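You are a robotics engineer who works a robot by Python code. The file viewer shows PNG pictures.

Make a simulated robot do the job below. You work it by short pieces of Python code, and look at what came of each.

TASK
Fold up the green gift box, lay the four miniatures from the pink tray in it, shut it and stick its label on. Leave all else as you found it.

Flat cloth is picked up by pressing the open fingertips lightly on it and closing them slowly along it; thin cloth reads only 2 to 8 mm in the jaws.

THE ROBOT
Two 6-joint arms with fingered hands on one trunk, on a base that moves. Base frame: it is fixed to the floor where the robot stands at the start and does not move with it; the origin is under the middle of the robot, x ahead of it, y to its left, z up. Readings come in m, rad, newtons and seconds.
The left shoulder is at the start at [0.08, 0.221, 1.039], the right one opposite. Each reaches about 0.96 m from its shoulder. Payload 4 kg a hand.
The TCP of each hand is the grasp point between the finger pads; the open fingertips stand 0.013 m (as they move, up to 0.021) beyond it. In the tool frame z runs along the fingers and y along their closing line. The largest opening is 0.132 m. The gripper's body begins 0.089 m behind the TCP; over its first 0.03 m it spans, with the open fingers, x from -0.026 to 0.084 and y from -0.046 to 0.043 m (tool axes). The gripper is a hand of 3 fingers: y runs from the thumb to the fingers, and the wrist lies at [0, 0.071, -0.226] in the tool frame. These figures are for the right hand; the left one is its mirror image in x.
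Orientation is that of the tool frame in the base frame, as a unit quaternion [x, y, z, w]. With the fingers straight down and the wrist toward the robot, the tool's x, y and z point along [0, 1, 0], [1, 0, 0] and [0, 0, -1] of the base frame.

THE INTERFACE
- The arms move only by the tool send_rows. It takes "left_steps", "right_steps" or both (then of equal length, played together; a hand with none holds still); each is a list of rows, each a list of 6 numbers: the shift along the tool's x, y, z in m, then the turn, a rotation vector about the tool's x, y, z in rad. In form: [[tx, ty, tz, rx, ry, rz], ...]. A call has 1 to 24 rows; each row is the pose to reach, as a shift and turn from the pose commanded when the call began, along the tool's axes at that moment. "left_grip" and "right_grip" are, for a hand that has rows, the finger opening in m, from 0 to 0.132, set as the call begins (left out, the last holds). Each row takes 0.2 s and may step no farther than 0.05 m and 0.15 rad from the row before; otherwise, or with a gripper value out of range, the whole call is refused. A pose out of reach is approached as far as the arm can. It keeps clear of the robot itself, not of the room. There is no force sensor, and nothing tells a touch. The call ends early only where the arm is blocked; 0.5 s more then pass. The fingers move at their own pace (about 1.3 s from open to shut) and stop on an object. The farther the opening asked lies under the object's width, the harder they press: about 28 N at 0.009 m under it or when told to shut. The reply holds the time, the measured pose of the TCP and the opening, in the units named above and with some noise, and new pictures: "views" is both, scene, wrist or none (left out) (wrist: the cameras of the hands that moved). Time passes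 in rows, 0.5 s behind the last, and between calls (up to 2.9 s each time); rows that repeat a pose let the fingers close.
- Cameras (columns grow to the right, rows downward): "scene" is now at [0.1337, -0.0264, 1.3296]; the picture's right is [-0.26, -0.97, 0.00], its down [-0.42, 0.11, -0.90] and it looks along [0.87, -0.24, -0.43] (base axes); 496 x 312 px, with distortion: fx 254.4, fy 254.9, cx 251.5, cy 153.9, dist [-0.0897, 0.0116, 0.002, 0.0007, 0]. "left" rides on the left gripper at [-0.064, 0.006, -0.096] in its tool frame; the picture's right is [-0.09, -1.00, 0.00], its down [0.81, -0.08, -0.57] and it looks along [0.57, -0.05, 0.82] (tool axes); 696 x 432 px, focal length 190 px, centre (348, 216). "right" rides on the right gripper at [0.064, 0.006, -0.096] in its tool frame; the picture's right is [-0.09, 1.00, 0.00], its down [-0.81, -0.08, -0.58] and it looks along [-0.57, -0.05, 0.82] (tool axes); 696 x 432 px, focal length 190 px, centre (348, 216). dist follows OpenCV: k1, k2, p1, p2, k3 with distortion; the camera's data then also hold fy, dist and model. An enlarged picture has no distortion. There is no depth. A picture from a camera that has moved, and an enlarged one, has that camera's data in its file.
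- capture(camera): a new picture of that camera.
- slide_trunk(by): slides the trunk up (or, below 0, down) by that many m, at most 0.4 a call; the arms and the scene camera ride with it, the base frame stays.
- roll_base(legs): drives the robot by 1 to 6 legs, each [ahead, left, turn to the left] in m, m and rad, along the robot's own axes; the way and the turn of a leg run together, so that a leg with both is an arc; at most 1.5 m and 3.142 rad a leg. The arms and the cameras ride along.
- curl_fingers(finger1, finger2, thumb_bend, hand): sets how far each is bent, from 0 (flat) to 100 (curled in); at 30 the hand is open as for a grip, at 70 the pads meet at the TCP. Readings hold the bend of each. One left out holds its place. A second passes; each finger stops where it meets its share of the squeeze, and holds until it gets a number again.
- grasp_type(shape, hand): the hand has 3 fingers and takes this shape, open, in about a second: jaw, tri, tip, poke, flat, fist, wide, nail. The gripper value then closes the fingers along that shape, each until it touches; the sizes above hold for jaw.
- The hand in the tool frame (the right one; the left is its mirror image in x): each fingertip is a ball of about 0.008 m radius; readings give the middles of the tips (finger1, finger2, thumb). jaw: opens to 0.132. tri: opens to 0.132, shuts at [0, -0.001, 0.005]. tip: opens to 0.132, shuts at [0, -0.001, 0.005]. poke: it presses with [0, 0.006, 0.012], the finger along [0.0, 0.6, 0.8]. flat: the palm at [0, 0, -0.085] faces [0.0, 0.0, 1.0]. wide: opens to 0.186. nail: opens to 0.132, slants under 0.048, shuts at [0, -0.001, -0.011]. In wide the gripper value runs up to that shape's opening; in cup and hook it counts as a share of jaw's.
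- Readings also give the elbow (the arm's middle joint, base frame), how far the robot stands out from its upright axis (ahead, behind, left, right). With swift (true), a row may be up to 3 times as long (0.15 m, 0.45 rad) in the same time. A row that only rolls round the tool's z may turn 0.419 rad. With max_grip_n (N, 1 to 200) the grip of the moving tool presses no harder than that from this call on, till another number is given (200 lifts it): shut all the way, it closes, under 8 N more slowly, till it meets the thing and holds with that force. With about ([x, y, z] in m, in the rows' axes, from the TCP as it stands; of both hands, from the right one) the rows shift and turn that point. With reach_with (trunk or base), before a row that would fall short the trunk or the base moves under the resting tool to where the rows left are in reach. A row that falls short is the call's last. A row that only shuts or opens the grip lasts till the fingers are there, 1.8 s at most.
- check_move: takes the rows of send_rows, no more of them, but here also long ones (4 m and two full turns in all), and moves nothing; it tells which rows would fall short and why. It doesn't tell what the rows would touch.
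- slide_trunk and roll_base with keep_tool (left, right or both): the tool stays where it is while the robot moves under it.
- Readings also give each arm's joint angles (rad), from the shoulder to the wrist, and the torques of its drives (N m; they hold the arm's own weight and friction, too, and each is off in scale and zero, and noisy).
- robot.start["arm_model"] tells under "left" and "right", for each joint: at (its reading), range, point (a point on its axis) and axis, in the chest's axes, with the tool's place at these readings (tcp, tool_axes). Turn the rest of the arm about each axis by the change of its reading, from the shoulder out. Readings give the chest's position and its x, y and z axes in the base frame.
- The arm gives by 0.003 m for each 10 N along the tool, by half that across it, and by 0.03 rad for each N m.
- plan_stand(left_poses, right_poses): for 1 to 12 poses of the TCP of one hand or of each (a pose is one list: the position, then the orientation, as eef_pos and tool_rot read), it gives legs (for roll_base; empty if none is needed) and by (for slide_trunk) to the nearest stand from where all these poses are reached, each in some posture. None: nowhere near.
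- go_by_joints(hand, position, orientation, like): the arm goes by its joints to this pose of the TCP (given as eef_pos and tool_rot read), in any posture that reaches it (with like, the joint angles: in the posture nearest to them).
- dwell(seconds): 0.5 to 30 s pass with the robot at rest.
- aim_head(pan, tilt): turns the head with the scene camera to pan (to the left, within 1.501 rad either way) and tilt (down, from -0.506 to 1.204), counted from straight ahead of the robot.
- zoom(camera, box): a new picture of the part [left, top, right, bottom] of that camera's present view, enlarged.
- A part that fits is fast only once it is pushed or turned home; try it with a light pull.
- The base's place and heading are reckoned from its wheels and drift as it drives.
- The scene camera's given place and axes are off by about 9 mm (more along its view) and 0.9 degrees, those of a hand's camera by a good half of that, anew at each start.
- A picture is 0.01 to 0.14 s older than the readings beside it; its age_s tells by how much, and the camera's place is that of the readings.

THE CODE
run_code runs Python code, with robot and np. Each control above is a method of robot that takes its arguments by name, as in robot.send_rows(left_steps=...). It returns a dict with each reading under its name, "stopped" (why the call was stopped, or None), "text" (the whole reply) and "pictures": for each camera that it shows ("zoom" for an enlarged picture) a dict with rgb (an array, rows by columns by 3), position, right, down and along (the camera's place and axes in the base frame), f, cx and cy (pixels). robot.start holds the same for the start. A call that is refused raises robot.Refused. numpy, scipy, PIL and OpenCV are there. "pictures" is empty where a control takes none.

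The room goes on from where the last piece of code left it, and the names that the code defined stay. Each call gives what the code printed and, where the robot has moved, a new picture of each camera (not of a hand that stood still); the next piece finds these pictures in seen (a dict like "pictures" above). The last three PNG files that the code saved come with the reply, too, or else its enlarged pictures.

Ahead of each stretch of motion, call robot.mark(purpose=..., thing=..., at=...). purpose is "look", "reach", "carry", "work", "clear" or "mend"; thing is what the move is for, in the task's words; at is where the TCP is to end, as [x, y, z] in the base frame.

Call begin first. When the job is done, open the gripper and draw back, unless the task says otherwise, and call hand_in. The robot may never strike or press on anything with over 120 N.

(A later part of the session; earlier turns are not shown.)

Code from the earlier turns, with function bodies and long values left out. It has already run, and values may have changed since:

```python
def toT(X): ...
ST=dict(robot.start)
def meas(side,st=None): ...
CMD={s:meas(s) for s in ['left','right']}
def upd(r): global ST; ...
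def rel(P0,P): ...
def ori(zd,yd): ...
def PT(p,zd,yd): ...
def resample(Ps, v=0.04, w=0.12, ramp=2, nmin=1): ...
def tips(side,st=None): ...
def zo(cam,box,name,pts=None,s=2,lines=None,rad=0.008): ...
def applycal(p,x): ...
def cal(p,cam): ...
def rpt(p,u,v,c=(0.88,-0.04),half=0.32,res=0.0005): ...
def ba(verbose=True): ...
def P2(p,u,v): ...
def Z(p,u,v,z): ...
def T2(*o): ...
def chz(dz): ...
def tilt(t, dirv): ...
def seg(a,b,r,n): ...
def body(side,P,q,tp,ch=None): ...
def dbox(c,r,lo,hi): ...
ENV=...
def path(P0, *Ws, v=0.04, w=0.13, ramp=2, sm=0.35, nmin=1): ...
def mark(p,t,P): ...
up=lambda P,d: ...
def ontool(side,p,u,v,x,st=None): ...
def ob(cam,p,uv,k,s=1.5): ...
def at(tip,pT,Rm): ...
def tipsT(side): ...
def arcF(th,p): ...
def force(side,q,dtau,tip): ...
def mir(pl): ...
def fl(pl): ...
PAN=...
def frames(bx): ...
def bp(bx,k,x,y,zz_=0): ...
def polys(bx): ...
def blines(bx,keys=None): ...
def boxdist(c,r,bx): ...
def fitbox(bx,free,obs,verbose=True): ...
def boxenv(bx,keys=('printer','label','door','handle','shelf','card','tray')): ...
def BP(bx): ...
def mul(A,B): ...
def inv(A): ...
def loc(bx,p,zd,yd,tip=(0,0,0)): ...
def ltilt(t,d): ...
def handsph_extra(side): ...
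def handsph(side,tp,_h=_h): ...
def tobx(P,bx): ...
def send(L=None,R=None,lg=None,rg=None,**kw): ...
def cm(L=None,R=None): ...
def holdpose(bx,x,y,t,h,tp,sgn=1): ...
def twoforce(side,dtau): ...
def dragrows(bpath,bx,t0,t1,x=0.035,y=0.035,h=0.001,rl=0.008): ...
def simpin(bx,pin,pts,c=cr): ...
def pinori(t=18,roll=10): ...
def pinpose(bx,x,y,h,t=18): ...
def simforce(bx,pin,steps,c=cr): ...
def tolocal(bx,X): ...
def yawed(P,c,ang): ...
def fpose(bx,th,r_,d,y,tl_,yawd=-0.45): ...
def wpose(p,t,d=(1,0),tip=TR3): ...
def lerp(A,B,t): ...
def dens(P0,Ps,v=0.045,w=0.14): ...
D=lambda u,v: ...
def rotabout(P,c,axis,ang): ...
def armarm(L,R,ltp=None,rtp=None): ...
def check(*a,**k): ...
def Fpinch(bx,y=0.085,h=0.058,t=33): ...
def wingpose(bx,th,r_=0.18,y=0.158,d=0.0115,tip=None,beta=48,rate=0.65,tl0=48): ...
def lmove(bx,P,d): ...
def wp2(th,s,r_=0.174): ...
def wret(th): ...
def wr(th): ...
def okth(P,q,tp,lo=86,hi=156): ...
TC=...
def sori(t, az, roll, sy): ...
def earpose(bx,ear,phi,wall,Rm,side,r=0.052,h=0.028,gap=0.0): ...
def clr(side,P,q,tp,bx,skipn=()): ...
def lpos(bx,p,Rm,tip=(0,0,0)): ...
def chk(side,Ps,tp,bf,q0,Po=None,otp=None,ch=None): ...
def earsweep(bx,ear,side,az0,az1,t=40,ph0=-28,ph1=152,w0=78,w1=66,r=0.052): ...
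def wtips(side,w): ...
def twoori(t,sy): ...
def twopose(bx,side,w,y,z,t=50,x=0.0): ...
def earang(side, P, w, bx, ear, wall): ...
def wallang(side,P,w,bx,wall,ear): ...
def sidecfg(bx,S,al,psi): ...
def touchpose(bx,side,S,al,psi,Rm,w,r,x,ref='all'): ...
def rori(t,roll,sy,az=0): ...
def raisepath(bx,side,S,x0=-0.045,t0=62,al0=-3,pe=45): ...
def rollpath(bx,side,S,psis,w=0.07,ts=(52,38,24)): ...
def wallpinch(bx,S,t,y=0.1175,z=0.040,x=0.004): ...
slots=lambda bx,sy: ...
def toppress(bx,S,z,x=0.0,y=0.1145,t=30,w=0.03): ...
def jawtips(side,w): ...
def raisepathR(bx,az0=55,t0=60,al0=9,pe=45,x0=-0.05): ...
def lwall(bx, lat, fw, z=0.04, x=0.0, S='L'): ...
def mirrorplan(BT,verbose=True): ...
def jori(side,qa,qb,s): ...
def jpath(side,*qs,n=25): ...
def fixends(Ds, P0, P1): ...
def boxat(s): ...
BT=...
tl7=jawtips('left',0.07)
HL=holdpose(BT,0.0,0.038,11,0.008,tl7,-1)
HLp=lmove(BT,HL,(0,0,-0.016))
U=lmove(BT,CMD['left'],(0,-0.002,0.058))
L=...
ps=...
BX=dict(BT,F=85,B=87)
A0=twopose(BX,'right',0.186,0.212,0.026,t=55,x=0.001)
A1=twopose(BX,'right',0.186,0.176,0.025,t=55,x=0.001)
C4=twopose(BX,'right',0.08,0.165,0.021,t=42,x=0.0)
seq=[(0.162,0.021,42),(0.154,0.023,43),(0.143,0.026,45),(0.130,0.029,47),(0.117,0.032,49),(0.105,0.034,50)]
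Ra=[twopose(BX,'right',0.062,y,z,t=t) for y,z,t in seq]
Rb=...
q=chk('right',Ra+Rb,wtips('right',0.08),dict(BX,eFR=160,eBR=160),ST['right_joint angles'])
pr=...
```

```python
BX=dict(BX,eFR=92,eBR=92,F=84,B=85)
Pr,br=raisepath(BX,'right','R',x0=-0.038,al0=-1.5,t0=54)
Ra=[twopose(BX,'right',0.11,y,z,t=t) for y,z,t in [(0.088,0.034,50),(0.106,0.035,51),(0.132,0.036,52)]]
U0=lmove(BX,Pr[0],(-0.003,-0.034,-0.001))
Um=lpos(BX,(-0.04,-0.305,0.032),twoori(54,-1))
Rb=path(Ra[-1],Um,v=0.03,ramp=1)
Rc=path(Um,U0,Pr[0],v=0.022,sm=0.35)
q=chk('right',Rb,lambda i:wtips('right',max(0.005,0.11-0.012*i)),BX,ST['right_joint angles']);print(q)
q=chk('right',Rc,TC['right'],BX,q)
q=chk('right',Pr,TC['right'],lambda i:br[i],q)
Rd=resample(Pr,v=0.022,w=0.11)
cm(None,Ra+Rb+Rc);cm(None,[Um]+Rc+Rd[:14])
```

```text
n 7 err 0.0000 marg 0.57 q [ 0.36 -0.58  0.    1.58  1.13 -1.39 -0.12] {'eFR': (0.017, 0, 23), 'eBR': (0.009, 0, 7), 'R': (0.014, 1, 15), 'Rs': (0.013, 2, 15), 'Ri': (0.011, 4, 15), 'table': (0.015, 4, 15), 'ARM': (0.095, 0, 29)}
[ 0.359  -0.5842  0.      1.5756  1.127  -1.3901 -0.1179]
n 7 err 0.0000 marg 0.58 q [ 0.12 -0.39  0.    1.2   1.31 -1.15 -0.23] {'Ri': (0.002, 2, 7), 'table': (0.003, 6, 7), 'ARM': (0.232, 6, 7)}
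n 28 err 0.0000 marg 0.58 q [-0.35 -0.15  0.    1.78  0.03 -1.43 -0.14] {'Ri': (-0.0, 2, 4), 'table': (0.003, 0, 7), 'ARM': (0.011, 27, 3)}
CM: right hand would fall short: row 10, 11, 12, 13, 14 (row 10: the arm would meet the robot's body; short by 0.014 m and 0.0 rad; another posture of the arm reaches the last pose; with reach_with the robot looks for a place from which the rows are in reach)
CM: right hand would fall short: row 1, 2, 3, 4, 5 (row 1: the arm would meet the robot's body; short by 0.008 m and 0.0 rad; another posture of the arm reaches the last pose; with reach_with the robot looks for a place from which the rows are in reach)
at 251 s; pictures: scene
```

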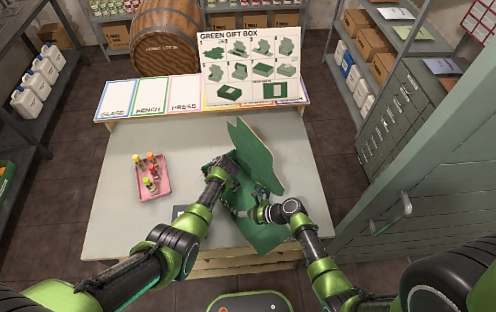

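```python
def raisepath2(bx,x0=-0.05,t0=54,al0=-1.5,pe=45,az0=12):
    Ps=[];bs=[]
    for al,psi in [(a,0) for a in np.linspace(al0,90,19)]+[(92,p) for p in np.arange(5,pe+1,5.)]:
        s=np.clip((al-12)/78,0,1)
        Rm=sori(np.interp(al+psi,[0,90,137],[t0,60,57]),az0*(1-s),90*(1-s),-1)
        Ps.append(touchpose(bx,'right','R',al,psi,Rm,0,np.interp(al+psi,[60,110],[0.056,0.046]),x0*(1-np.clip((al-10)/60,0,1))+0.008*s));bs.append(sidecfg(bx,'R',al,psi))
    return Ps,bs
Pr,br=raisepath2(BX)
U0=lmove(BX,Pr[0],(-0.003,-0.034,-0.001))
Um=lpos(BX,(-0.054,-0.305,0.03),sori(54,12,90,-1))
Rb=path(Ra[-1],Um,v=0.028,ramp=1)
Rc=path(Um,U0,Pr[0],v=0.022,sm=0.35)
q=chk('right',Rb,lambda i:wtips('right',max(0.005,0.11-0.012*i)),BX,ST['right_joint angles']);print(q)
q=chk('right',Rc,TC['right'],BX,q)
q=chk('right',Pr,TC['right'],lambda i:br[i],q)
Rd=resample(Pr,v=0.022,w=0.11)
ok=cm(None,Ra+Rb+Rc) and cm(None,[Um]+Rc+Rd[:14])
if ok:
    mark('reach','green gift box (right side wall)',Pr[0])
    r=send(R=Ra)
    r=send(R=Rb+[Um],rg=0.005)
    print(ST['time'],ST['right_bend'])
    pr=zo('right',[100,0,600,330],'r.png',lines=blines(BX,['base','eFR','eBR','R','Ri']))
```

```text
n 8 err 0.0000 marg 0.49 q [-0.2  -0.66  0.    1.59  1.53 -0.77 -0.02] {'F': (0.019, 0, 23), 'eFR': (0.014, 0, 23), 'eBR': (0.008, 0, 7), 'R': (0.013, 2, 15), 'Rs': (0.013, 2, 15), 'Ri': (0.009, 5, 15), 'table': (0.015, 4, 15), 'ARM': (0.093, 0, 29)}
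[-0.2027 -0.6614  0.      1.5895  1.5332 -0.7664 -0.0158]
n 7 err 0.0000 marg 0.50 q [-0.35 -0.47  0.    1.26  1.8  -0.66 -0.24] {'Ri': (0.002, 6, 4), 'table': (0.01, 6, 7), 'ARM': (0.231, 0, 29)}
n 28 err 0.0000 marg 0.56 q [-0.35 -0.2   0.    1.79  0.05 -1.3  -0.16] {'Ri': (-0.0, 0, 4), 'table': (0.01, 0, 7), 'ARM': (0.017, 27, 3)}
CM: every row is in reach
CM: every row is in reach
right T [0.6275 0.0004 0.8923] err [-0.725   0.4529  0.4405] rot [ 0.0041 -0.0075 -0.0025] w 0.1144 q [-0.059 -0.223  0.     1.4    1.203 -1.121  0.234]
right T [ 0.4526 -0.0318  0.8834] err [-0.4604  1.1578  0.0032] rot [ 0.0007 -0.      0.0007] w 0.0057 q [-0.211 -0.665  0.     1.592  1.543 -0.761 -0.023]
255.1 [69.0, 68.0, 68.0]
at 255 s; pictures: scene, right, r.png
```

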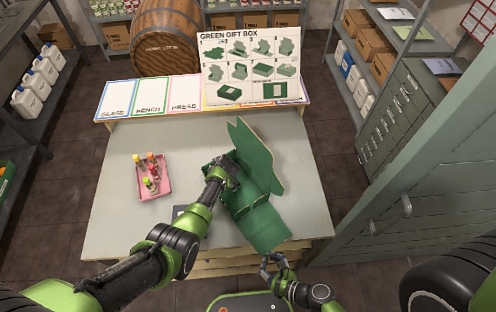

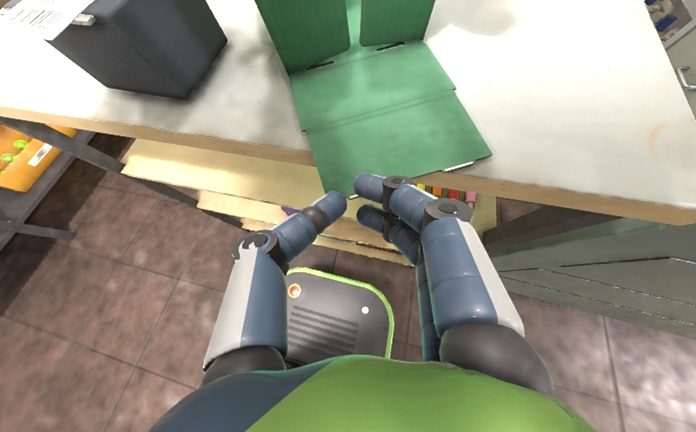

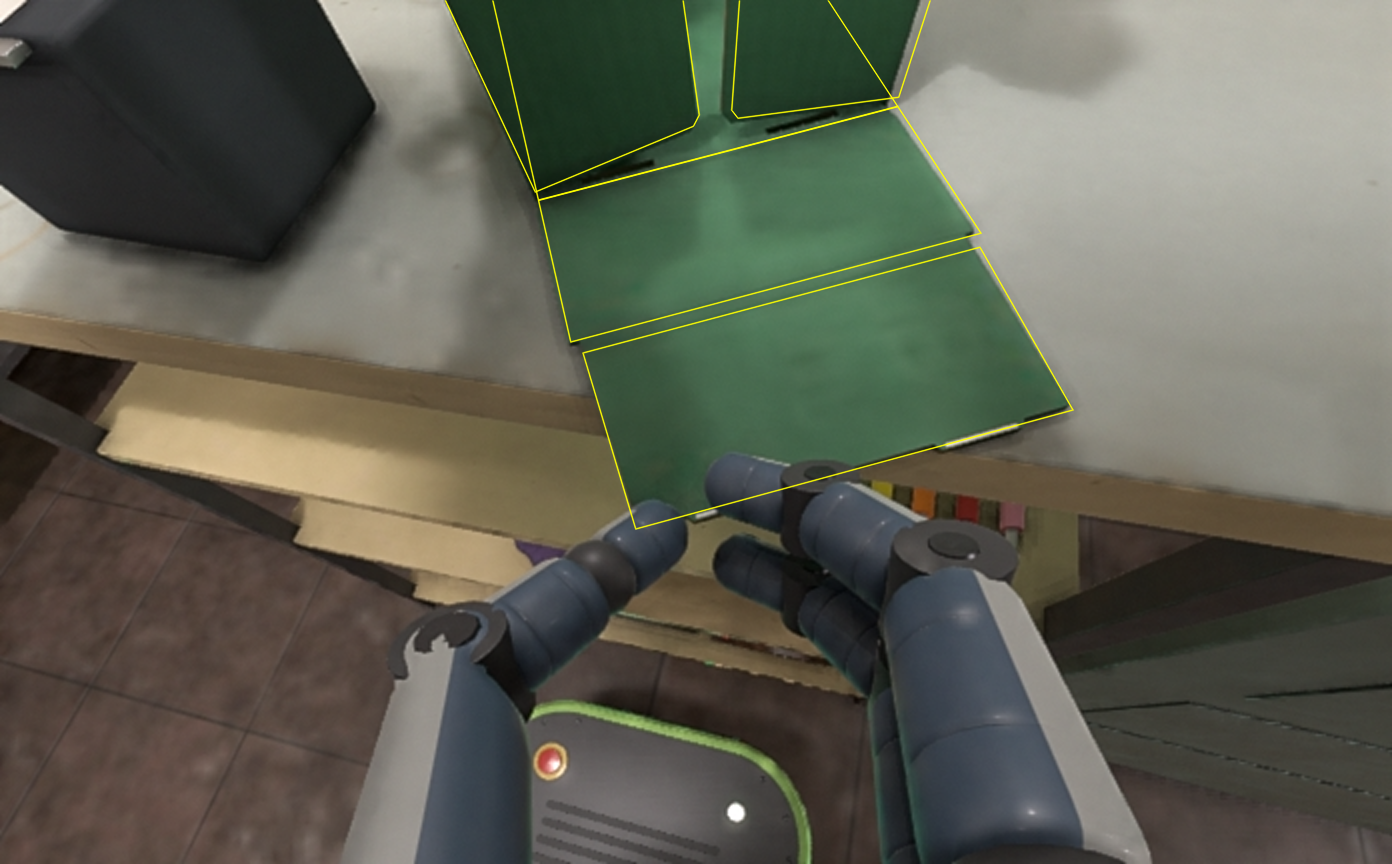

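```python
Pr2=Pr[:-5]+[touchpose(BX,'right','R',92,p,sori(t,0,0,-1),0,r_,0.008) for p,t,r_ in [(25,57,0.044),(30,55,0.041),(35,53,0.037),(40,51,0.033),(46,49,0.030)]]
q=chk('right',Pr2,TC['right'],lambda i:br[i],[-0.35,-0.47,0,1.26,1.8,-0.66,-0.24])
Rd=resample(Pr2,v=0.022,w=0.11)
if cm(None,Rc+Rd):
    r=send(R=Rc)
    print([tolocal(BX,x) for x in tipsT('right')],ST['right_joint torques'])
    mark('work','green gift box (raise right side wall)',Rd[-1])
    r=send(R=Rd)
    print(ST['right_bend'],[tolocal(BX,x) for x in tipsT('right')],ST['right_joint torques'])
    pr=zo('right',[0,0,696,432],'r.png',lines=blines(br[-1],['Ri','R','eFR','eBR']))
    ps=zo('scene',[200,140,310,250],'s.png',lines=blines(br[-1]))
```

```text
n 28 err 0.0000 marg 0.55 q [-0.35 -0.16  0.    1.77  0.02 -1.46 -0.14] {'R': (0.018, 27, 22), 'Rs': (0.012, 27, 23), 'Ri': (-0.0, 0, 4), 'table': (0.01, 0, 7), 'ARM': (0.025, 27, 3)}
CM: every row is in reach
right T [ 0.4831 -0.0136  0.8198] err [1.7086 0.9548 0.6906] rot [ 0.0007 -0.0018  0.0007] w 0.0057 q [-0.36  -0.469  0.     1.267  1.801 -0.663 -0.237]
[array([-0.0448, -0.2606, -0.0272]), array([-0.0468, -0.2744, -0.0454]), array([-0.068 , -0.2635, -0.0362])] [0.14, -1.96, -0.14, 6.12, 0.16, -0.68, -0.21]
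right T [0.6568 0.0066 0.9728] err [-1.2985 -0.4039  2.5101] rot [ 0.0021 -0.005   0.002 ] w 0.0072 q [-0.353 -0.169  0.     1.789  0.024 -1.459 -0.147]
[68.0, 68.0, 68.0] [array([-0.0045, -0.096 ,  0.1247]), array([ 0.0189, -0.0962,  0.1247]), array([ 0.0078, -0.1115,  0.1074])] [0.46, 5.23, -0.25, 7.26, -0.12, 0.33, 0.1]
at 262 s; pictures: scene, right, r.png, s.png
```

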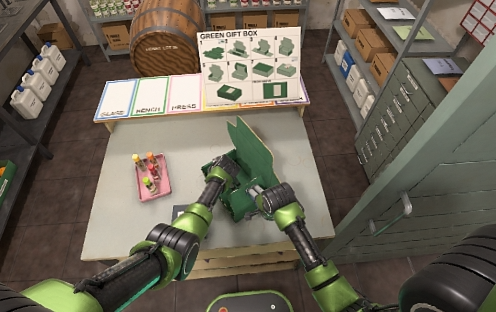

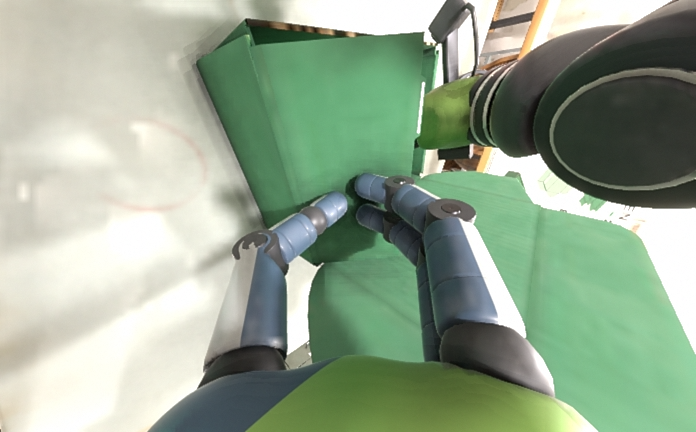

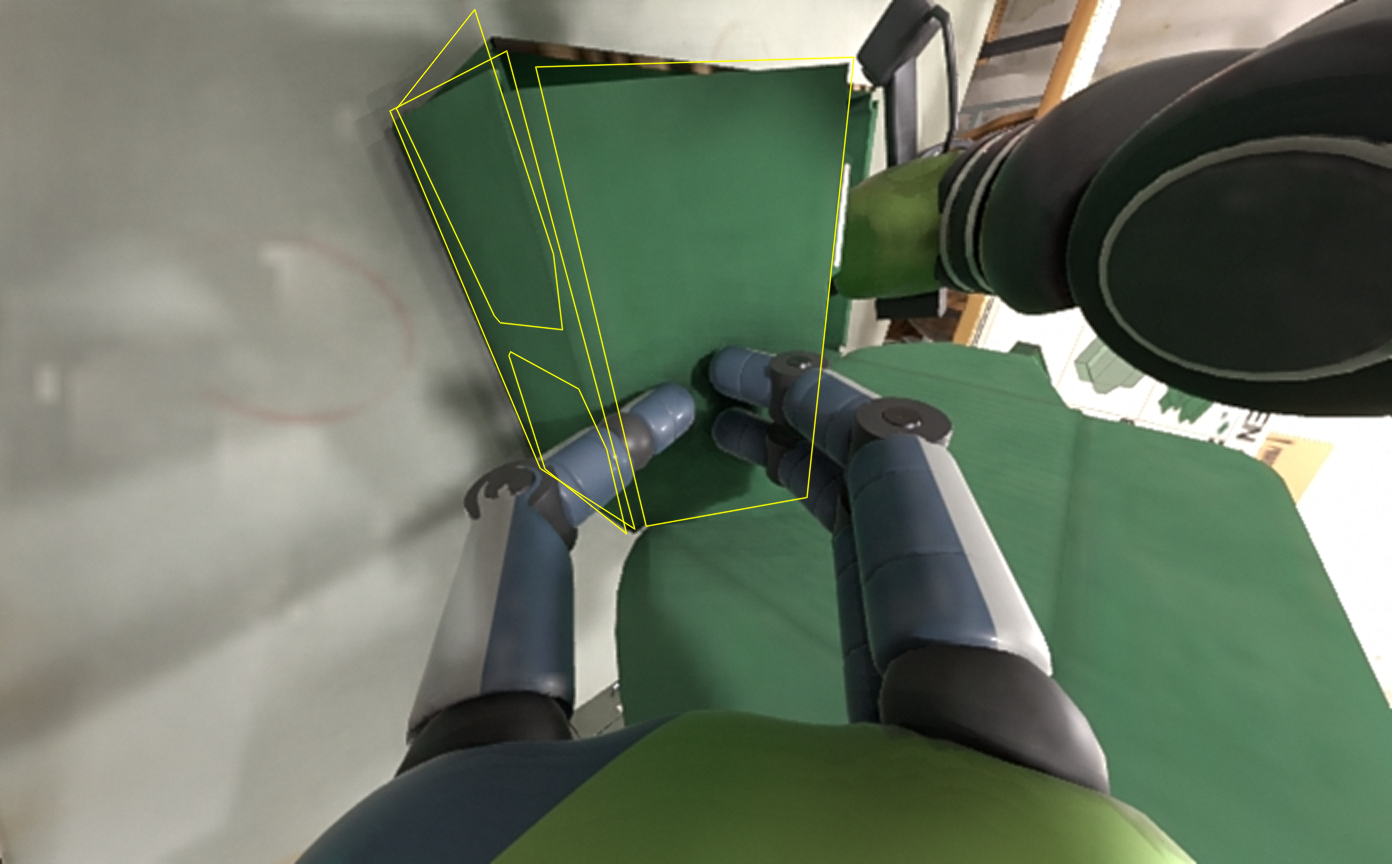

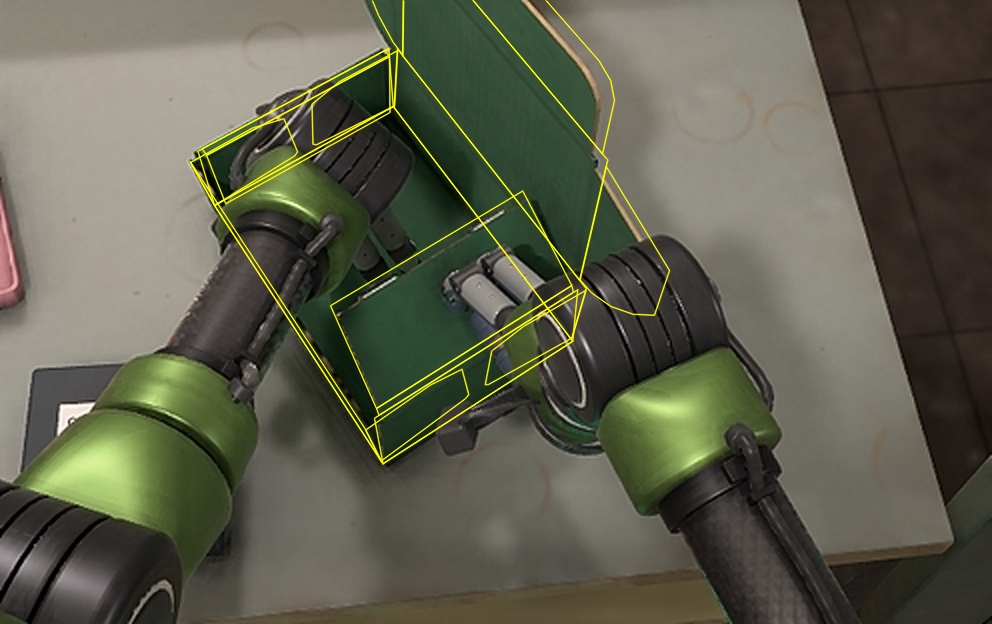

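```python
import inspect
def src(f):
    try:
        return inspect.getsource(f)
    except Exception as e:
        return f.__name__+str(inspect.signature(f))
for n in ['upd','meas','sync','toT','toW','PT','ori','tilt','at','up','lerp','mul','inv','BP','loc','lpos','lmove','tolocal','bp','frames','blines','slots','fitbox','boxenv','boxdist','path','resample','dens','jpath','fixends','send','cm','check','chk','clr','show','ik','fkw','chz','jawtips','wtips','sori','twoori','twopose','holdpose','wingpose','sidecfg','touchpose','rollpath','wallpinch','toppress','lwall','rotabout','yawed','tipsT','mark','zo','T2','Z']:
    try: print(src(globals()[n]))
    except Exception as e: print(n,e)
print(BX)
print({k:(v if not isinstance(v,dict) else '...') for k,v in ST.items() if k not in('text','pictures')})
```

```text
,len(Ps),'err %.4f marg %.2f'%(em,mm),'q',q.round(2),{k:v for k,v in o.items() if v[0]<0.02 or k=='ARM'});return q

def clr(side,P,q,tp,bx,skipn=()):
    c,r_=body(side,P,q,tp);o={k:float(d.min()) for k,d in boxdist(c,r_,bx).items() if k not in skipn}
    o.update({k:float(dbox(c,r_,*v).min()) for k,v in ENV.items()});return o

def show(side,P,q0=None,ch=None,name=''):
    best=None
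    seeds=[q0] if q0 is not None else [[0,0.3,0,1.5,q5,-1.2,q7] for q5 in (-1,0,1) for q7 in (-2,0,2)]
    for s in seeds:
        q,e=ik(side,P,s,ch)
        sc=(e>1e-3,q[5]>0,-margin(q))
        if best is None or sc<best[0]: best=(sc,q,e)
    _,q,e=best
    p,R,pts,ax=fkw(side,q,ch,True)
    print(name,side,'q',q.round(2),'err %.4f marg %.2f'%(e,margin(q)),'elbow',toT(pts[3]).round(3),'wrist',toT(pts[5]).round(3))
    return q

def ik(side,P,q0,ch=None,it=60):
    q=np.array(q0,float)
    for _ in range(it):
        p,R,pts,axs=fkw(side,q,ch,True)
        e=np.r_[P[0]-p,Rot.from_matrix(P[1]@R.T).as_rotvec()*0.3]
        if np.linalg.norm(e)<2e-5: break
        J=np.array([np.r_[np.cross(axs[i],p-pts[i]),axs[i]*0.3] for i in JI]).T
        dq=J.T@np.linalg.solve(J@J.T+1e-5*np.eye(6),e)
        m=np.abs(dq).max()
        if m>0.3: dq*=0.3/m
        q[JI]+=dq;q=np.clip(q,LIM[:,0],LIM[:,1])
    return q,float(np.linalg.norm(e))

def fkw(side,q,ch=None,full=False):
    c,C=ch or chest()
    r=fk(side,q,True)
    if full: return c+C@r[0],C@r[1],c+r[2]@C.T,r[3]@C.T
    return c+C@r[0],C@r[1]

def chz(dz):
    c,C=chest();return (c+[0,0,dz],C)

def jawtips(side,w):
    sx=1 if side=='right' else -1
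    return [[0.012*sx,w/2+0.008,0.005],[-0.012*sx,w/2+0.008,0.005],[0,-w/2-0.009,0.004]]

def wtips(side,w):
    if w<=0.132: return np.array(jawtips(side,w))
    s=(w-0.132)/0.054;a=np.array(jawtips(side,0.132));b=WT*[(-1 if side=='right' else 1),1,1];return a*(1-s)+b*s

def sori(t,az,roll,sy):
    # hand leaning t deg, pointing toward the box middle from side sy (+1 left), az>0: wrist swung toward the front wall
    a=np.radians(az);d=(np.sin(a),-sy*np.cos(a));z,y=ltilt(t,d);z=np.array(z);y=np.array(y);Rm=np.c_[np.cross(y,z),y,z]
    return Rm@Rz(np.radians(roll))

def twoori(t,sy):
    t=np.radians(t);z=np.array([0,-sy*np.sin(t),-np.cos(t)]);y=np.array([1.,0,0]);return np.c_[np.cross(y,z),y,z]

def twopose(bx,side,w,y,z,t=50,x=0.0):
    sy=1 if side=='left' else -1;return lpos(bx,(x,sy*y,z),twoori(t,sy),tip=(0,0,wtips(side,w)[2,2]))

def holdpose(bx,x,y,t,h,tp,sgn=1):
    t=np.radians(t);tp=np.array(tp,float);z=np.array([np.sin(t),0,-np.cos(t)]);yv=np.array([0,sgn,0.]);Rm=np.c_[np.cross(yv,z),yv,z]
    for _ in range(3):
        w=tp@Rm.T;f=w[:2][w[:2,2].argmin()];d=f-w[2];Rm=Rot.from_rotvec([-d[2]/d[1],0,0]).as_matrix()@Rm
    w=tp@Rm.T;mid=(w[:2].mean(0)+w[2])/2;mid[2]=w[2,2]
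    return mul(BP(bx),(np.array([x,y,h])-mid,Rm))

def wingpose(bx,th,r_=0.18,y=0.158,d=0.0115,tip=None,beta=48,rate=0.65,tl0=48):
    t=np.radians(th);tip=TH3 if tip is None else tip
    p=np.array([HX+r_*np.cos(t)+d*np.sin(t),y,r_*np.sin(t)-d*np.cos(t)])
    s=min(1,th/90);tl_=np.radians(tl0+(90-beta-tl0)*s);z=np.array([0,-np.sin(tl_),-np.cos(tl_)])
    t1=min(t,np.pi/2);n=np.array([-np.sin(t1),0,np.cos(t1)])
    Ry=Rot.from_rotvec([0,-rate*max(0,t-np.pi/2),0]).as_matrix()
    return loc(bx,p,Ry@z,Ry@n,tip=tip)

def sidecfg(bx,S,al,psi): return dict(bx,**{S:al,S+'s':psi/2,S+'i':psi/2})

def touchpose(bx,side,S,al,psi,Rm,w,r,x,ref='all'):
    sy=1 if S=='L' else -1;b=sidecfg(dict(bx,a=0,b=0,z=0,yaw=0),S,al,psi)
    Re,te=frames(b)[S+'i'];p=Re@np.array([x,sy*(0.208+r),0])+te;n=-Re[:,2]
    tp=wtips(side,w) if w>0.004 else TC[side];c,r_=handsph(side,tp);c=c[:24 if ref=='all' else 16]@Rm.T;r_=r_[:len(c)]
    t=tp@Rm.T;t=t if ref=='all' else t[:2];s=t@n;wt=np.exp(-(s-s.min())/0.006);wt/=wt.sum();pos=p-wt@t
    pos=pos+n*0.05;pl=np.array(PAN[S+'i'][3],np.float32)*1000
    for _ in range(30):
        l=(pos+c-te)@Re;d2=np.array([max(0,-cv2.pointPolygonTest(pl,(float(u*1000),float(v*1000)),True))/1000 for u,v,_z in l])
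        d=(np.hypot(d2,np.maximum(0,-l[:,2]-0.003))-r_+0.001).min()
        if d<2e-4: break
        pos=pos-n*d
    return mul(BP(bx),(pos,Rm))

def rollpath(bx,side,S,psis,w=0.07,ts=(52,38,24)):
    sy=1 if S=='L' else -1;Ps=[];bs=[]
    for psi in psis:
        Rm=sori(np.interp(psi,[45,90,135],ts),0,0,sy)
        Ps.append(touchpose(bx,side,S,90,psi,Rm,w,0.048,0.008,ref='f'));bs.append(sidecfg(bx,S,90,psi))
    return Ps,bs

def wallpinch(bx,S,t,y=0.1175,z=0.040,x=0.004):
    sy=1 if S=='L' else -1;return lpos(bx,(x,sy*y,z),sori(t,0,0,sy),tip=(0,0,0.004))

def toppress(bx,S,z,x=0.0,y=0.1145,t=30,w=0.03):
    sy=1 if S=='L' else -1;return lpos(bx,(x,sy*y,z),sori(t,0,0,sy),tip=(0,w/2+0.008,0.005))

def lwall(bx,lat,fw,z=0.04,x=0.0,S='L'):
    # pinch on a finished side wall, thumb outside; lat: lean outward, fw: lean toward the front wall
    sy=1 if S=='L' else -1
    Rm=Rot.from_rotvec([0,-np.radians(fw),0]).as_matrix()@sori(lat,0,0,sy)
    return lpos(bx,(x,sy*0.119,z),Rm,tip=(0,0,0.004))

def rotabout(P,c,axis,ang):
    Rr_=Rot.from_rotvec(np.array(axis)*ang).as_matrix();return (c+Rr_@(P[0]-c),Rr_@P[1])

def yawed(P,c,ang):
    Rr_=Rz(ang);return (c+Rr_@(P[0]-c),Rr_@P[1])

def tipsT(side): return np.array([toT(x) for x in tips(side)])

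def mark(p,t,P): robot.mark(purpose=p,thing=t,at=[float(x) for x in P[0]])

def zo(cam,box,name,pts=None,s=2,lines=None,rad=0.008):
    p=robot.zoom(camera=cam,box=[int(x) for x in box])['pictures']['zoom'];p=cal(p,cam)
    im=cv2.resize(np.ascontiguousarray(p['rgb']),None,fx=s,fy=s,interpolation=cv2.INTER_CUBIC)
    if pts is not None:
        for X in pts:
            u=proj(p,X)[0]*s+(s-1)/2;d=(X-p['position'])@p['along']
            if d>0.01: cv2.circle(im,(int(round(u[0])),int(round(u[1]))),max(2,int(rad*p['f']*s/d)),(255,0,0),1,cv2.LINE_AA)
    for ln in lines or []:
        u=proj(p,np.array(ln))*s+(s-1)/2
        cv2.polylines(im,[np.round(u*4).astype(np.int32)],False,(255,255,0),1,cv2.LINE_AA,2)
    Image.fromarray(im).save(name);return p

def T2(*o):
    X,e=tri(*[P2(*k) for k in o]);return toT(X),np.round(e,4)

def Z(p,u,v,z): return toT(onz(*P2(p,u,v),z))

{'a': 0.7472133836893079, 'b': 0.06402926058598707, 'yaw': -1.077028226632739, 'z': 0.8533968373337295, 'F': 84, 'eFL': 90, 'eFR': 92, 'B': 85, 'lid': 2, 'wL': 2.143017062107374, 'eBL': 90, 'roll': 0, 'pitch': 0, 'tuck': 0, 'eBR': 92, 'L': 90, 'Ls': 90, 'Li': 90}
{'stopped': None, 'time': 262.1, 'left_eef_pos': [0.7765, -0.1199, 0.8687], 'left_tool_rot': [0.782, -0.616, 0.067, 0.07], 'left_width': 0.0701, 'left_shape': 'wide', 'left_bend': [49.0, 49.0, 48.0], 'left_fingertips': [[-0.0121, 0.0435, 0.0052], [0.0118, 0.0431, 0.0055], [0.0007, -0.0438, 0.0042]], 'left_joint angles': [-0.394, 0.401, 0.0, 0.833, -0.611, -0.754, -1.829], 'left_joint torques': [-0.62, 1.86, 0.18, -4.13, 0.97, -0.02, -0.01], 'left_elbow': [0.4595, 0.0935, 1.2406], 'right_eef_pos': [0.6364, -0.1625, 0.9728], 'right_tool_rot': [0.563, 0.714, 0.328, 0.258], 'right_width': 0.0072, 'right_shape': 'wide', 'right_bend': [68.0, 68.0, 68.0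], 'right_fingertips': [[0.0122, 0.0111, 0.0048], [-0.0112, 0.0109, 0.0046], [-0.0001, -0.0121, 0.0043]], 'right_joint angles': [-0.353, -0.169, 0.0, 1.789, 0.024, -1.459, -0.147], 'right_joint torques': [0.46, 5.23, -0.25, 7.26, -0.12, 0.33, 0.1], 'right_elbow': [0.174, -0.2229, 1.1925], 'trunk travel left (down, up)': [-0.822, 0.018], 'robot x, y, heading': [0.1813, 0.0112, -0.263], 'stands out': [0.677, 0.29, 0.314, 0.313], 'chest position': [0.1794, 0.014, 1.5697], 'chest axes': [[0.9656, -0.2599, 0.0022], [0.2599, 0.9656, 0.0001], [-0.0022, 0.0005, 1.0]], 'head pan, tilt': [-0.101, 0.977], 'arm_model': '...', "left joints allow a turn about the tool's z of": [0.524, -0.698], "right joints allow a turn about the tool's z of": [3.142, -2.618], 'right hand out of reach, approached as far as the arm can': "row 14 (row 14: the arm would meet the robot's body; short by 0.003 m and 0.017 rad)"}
at 262 s; pictures: none, as the robot has not moved
```

```python
for k,v in PAN.items(): print(k,v)
print(ENV)
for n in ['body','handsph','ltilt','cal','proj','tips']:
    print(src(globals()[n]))
p=zo('scene',[130,60,400,312],'s.png',lines=blines(dict(BX,R=90,Rs=23,Ri=23)))
p=zo('left',[0,0,696,432],'l.png')
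p=zo('right',[0,0,696,432],'r.png')
```

```text
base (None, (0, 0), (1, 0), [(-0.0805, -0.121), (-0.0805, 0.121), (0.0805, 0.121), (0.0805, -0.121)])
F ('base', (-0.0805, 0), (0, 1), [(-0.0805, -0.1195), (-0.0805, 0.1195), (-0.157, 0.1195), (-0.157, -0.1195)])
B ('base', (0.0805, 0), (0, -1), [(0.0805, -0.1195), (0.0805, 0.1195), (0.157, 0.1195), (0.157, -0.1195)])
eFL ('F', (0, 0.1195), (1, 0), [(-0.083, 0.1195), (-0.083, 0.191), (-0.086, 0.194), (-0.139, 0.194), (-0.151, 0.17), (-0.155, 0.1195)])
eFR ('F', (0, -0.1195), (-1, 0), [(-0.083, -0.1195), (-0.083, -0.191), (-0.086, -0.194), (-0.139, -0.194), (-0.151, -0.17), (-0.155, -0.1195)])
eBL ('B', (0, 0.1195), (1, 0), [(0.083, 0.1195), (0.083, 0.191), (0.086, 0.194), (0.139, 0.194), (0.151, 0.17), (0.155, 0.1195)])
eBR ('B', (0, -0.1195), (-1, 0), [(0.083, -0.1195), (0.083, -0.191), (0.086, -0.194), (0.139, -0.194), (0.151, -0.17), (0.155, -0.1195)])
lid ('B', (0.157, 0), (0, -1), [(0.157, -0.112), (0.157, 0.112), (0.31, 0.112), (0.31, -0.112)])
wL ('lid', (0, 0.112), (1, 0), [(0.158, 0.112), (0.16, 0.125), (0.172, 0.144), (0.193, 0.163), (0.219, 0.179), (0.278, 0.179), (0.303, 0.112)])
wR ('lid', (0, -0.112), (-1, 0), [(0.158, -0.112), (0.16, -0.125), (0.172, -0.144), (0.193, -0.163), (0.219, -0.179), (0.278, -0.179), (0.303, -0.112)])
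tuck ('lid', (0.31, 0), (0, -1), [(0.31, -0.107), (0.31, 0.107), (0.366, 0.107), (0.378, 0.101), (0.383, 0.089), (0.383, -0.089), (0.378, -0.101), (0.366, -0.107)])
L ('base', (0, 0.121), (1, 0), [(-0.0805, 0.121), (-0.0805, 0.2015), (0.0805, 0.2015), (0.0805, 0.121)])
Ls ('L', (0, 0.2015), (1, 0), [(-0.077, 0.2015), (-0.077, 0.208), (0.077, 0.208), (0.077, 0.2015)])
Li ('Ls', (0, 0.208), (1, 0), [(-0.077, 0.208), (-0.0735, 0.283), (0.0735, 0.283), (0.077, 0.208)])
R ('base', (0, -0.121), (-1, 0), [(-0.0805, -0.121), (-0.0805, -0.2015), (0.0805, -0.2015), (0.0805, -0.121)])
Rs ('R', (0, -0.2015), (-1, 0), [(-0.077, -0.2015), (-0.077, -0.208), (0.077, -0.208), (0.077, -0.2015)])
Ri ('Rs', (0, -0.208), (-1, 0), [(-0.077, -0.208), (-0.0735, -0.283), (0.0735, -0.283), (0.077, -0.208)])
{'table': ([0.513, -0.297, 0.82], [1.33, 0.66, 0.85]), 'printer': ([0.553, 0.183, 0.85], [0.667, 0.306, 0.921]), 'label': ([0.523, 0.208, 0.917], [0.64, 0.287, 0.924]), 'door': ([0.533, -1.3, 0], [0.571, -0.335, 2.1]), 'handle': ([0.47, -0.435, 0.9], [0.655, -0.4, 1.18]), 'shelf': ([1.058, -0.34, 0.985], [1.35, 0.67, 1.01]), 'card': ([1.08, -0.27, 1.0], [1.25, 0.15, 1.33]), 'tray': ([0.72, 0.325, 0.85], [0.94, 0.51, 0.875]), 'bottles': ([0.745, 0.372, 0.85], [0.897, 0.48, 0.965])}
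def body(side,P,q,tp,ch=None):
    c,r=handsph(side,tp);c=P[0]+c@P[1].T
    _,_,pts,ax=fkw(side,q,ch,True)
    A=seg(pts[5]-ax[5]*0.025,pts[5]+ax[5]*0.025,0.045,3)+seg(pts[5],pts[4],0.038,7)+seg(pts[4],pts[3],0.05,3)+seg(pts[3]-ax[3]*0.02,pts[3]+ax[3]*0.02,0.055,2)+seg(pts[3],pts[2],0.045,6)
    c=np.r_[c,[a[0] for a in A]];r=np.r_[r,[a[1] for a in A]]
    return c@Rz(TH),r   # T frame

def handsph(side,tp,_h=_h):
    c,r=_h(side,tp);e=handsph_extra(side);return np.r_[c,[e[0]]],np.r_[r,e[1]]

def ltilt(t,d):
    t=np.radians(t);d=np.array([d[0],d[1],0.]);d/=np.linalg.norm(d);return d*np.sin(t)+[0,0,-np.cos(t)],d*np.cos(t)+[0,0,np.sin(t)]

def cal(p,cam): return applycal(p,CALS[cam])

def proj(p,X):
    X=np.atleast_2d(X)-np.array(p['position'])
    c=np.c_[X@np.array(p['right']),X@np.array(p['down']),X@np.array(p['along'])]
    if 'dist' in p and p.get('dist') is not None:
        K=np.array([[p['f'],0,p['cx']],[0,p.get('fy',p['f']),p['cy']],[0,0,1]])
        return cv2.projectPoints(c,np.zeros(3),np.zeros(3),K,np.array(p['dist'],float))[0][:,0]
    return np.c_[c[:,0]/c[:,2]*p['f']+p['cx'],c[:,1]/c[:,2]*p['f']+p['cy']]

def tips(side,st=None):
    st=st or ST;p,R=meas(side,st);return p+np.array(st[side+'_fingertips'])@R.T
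at 262 s; pictures: s.png, l.png, r.png
```

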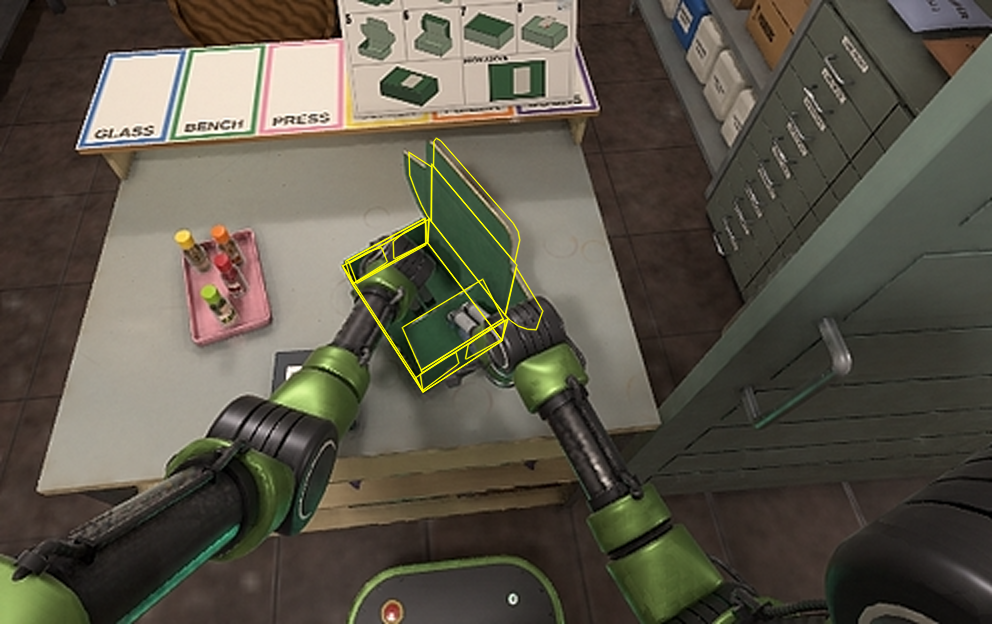

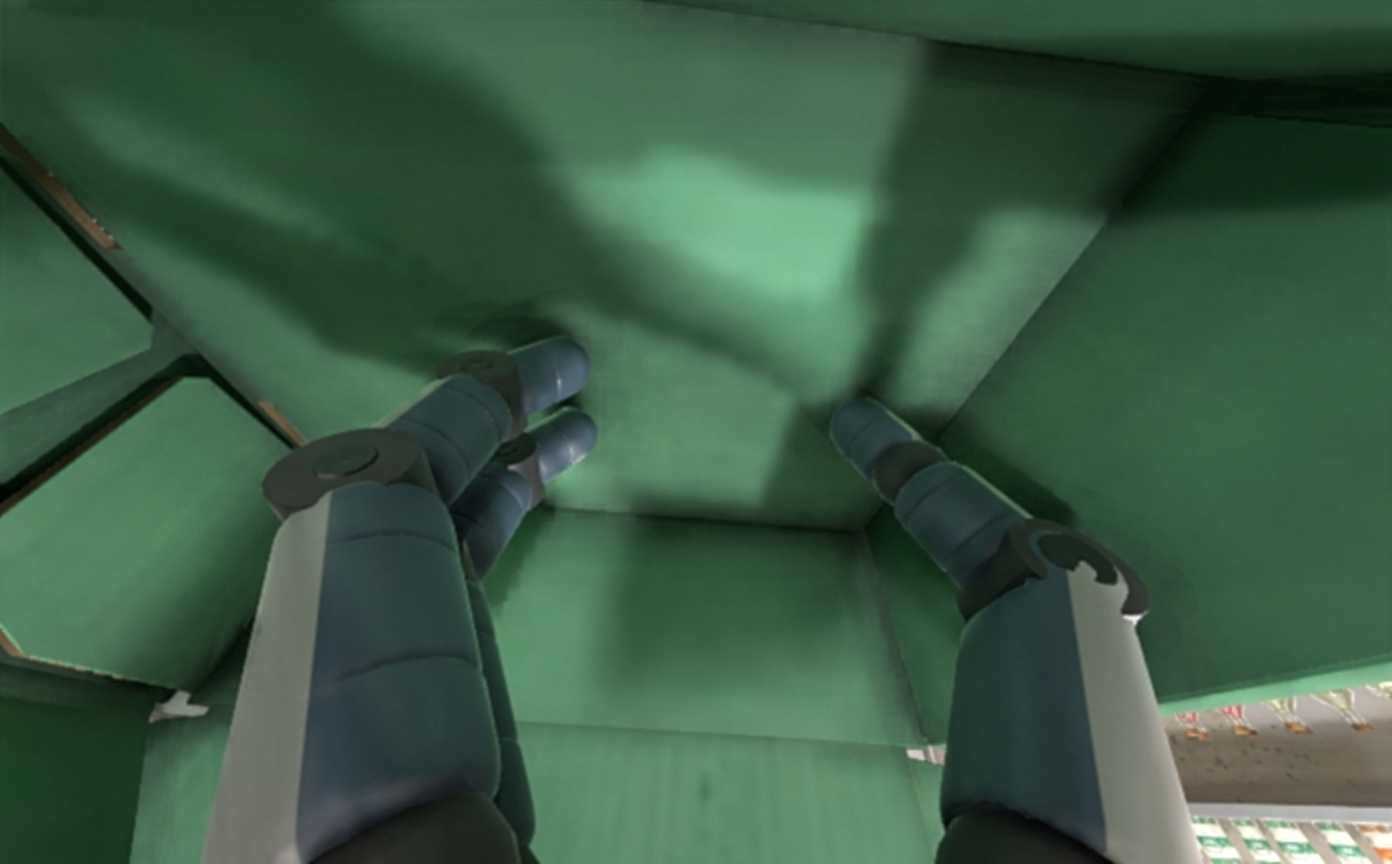

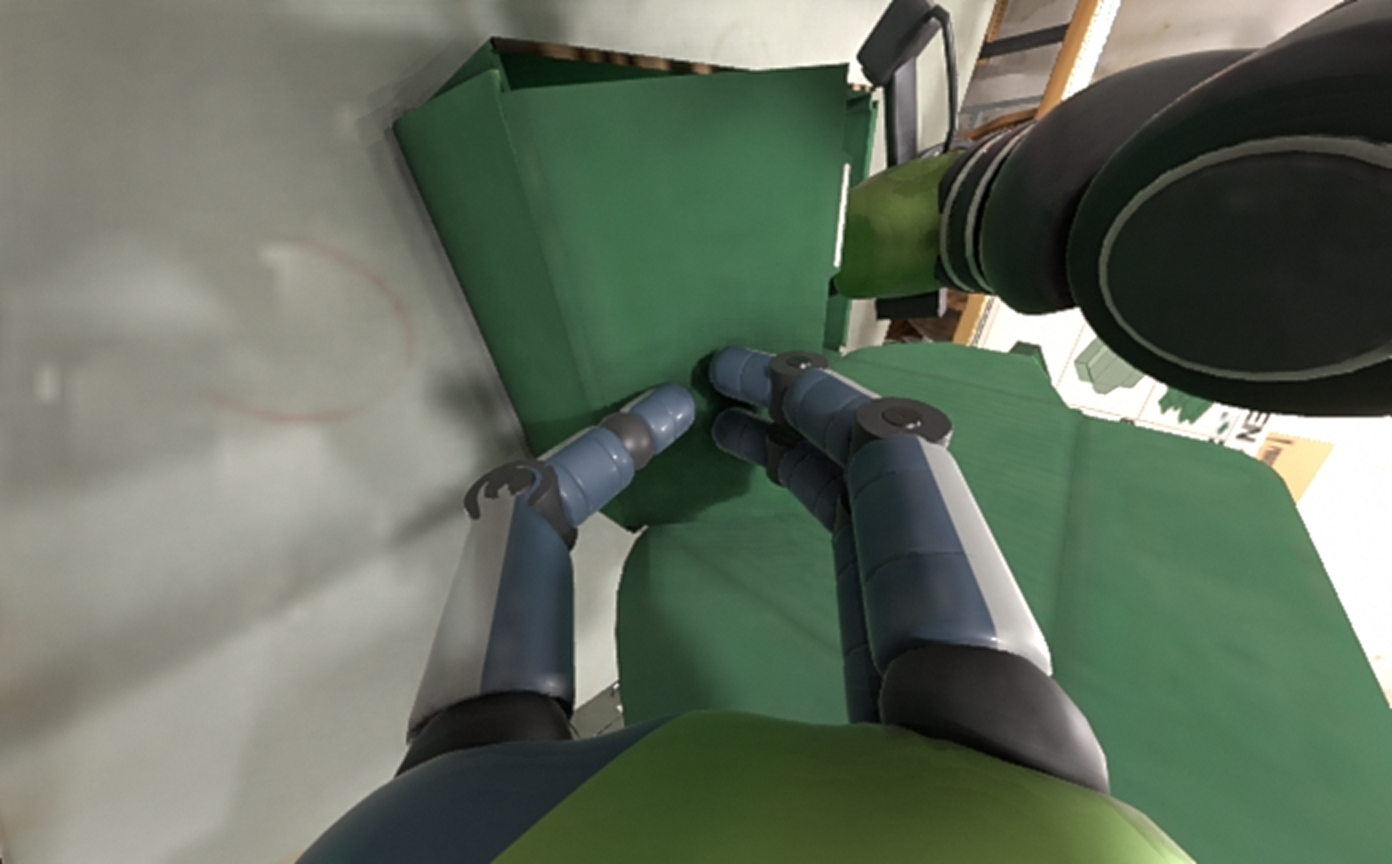

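```python
S0=CMD['right']
Pq,bq=rollpath(BX,'right','R',[48,54,62,72,82,92,102,111,119,126,131],0.07,ts=(47,37,25))
Rr=dens(S0,[lerp(S0,Pq[0],.45),lerp(S0,Pq[0],.85)]+Pq)
q=chk('right',Rr,jawtips('right',0.07),lambda i:bq[max(0,min(len(bq)-1,i-2))],ST['right_joint angles'])
for P in [S0]+Rr: print(tolocal(BX,toT(P[0])).round(3),[tolocal(BX,toT(P[0]+P[1]@t)).round(3) for t in np.array(jawtips('right',0.07))[[0,2]]])
W1=wallpinch(BX,'R',22,y=0.112,z=0.047);W2=wallpinch(BX,'R',19,y=0.118,z=0.040)
chk('right',[W1,W2],jawtips('right',0.02),sidecfg(BX,'R',90,175),q)
# left hand vs sweeping inner wall
ql=ST['left_joint angles']
for psi in (60,75,90,105,120,135):
    o=clr('left',meas('left'),np.array(ql),ST['left_fingertips'],sidecfg(BX,'R',90,psi));print(psi,round(o['Ri'],3))
cm(R=Rr+[W1,W2])
```

```text
n 13 err 0.0000 marg 0.28 q [-0.38  0.07  0.    1.42 -0.03 -1.73 -0.12] {'eFR': (0.018, 7, 23), 'eBR': (0.012, 7, 23), 'R': (0.008, 7, 23), 'Rs': (0.01, 0, 23), 'Ri': (0.001, 10, 7), 'table': (0.017, 12, 23), 'ARM': (0.018, 0, 3)}
[ 0.008 -0.106  0.117] [array([-0.004, -0.074,  0.146]), array([ 0.008, -0.131,  0.081])]
[ 0.008 -0.114  0.109] [array([-0.004, -0.081,  0.137]), array([ 0.008, -0.14 ,  0.074])]
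[ 0.008 -0.121  0.102] [array([-0.004, -0.088,  0.13 ]), array([ 0.008, -0.148,  0.067])]
[ 0.008 -0.123  0.099] [array([-0.004, -0.09 ,  0.127]), array([ 0.008, -0.151,  0.064])]
[ 0.008 -0.12   0.097] [array([-0.004, -0.086,  0.123]), array([ 0.008, -0.148,  0.063])]
[ 0.008 -0.115  0.093] [array([-0.004, -0.08 ,  0.118]), array([ 0.008, -0.145,  0.059])]
[ 0.008 -0.111  0.087] [array([-0.004, -0.075,  0.111]), array([ 0.008, -0.141,  0.055])]
[ 0.008 -0.107  0.08 ] [array([-0.004, -0.071,  0.103]), array([ 0.008, -0.139,  0.049])]
[ 0.008 -0.106  0.073] [array([-0.004, -0.068,  0.094]), array([ 0.008, -0.139,  0.043])]
[ 0.008 -0.105  0.066] [array([-0.004, -0.067,  0.085]), array([ 0.008, -0.14 ,  0.038])]
[ 0.008 -0.106  0.059] [array([-0.004, -0.067,  0.077]), array([ 0.008, -0.142,  0.033])]
[ 0.008 -0.108  0.053] [array([-0.004, -0.068,  0.07 ]), array([ 0.008, -0.144,  0.028])]
[ 0.008 -0.11   0.049] [array([-0.004, -0.07 ,  0.064]), array([ 0.008, -0.148,  0.025])]
[ 0.008 -0.112  0.046] [array([-0.004, -0.072,  0.06 ]), array([ 0.008, -0.15 ,  0.023])]
n 2 err 0.0000 marg 0.17 q [-0.4   0.13  0.    1.34 -0.04 -1.84 -0.1 ] {'eFR': (0.006, 1, 7), 'eBR': (0.004, 0, 23), 'R': (-0.001, 0, 23), 'Rs': (0.013, 1, 5), 'Ri': (0.001, 1, 7), 'ARM': (0.015, 1, 32)}
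60 0.048
75 0.033
90 0.02
105 0.013
120 0.021
135 0.038
CM: every row is in reach
at 262 s; pictures: scene
```

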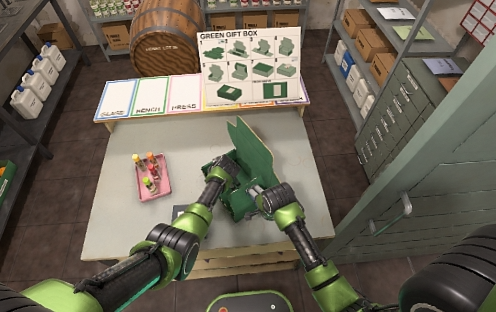

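```python
mark('work','green gift box: right inner wall',Rr[-1])
r=send(R=Rr,rg=0.07)
print(ST['right_width'],ST['right_bend'],[tolocal(BX,t).round(3) for t in tipsT('right')])
print(np.round(rel(meas('right'),CMD['right']),4))
p=zo('left',[0,0,696,432],'l.png')
p=zo('right',[100,0,596,400],'r.png',lines=blines(sidecfg(BX,'R',90,131),['R','Ri','Rs']))
```

```text
right T [0.6532 0.0055 0.9007] err [1.2634 1.8379 1.7002] rot [-0.0011 -0.0089 -0.0045] w 0.0712 q [-0.387  0.063  0.     1.433 -0.026 -1.731 -0.105]
0.0712 [48.0, 48.0, 49.0] [array([-0.005, -0.069,  0.062]), array([ 0.019, -0.069,  0.063]), array([ 0.008, -0.148,  0.024])]
[-0.001  -0.0025  0.0006  0.0084  0.0048 -0.0027]
at 265 s; pictures: scene, right, l.png, r.png
```

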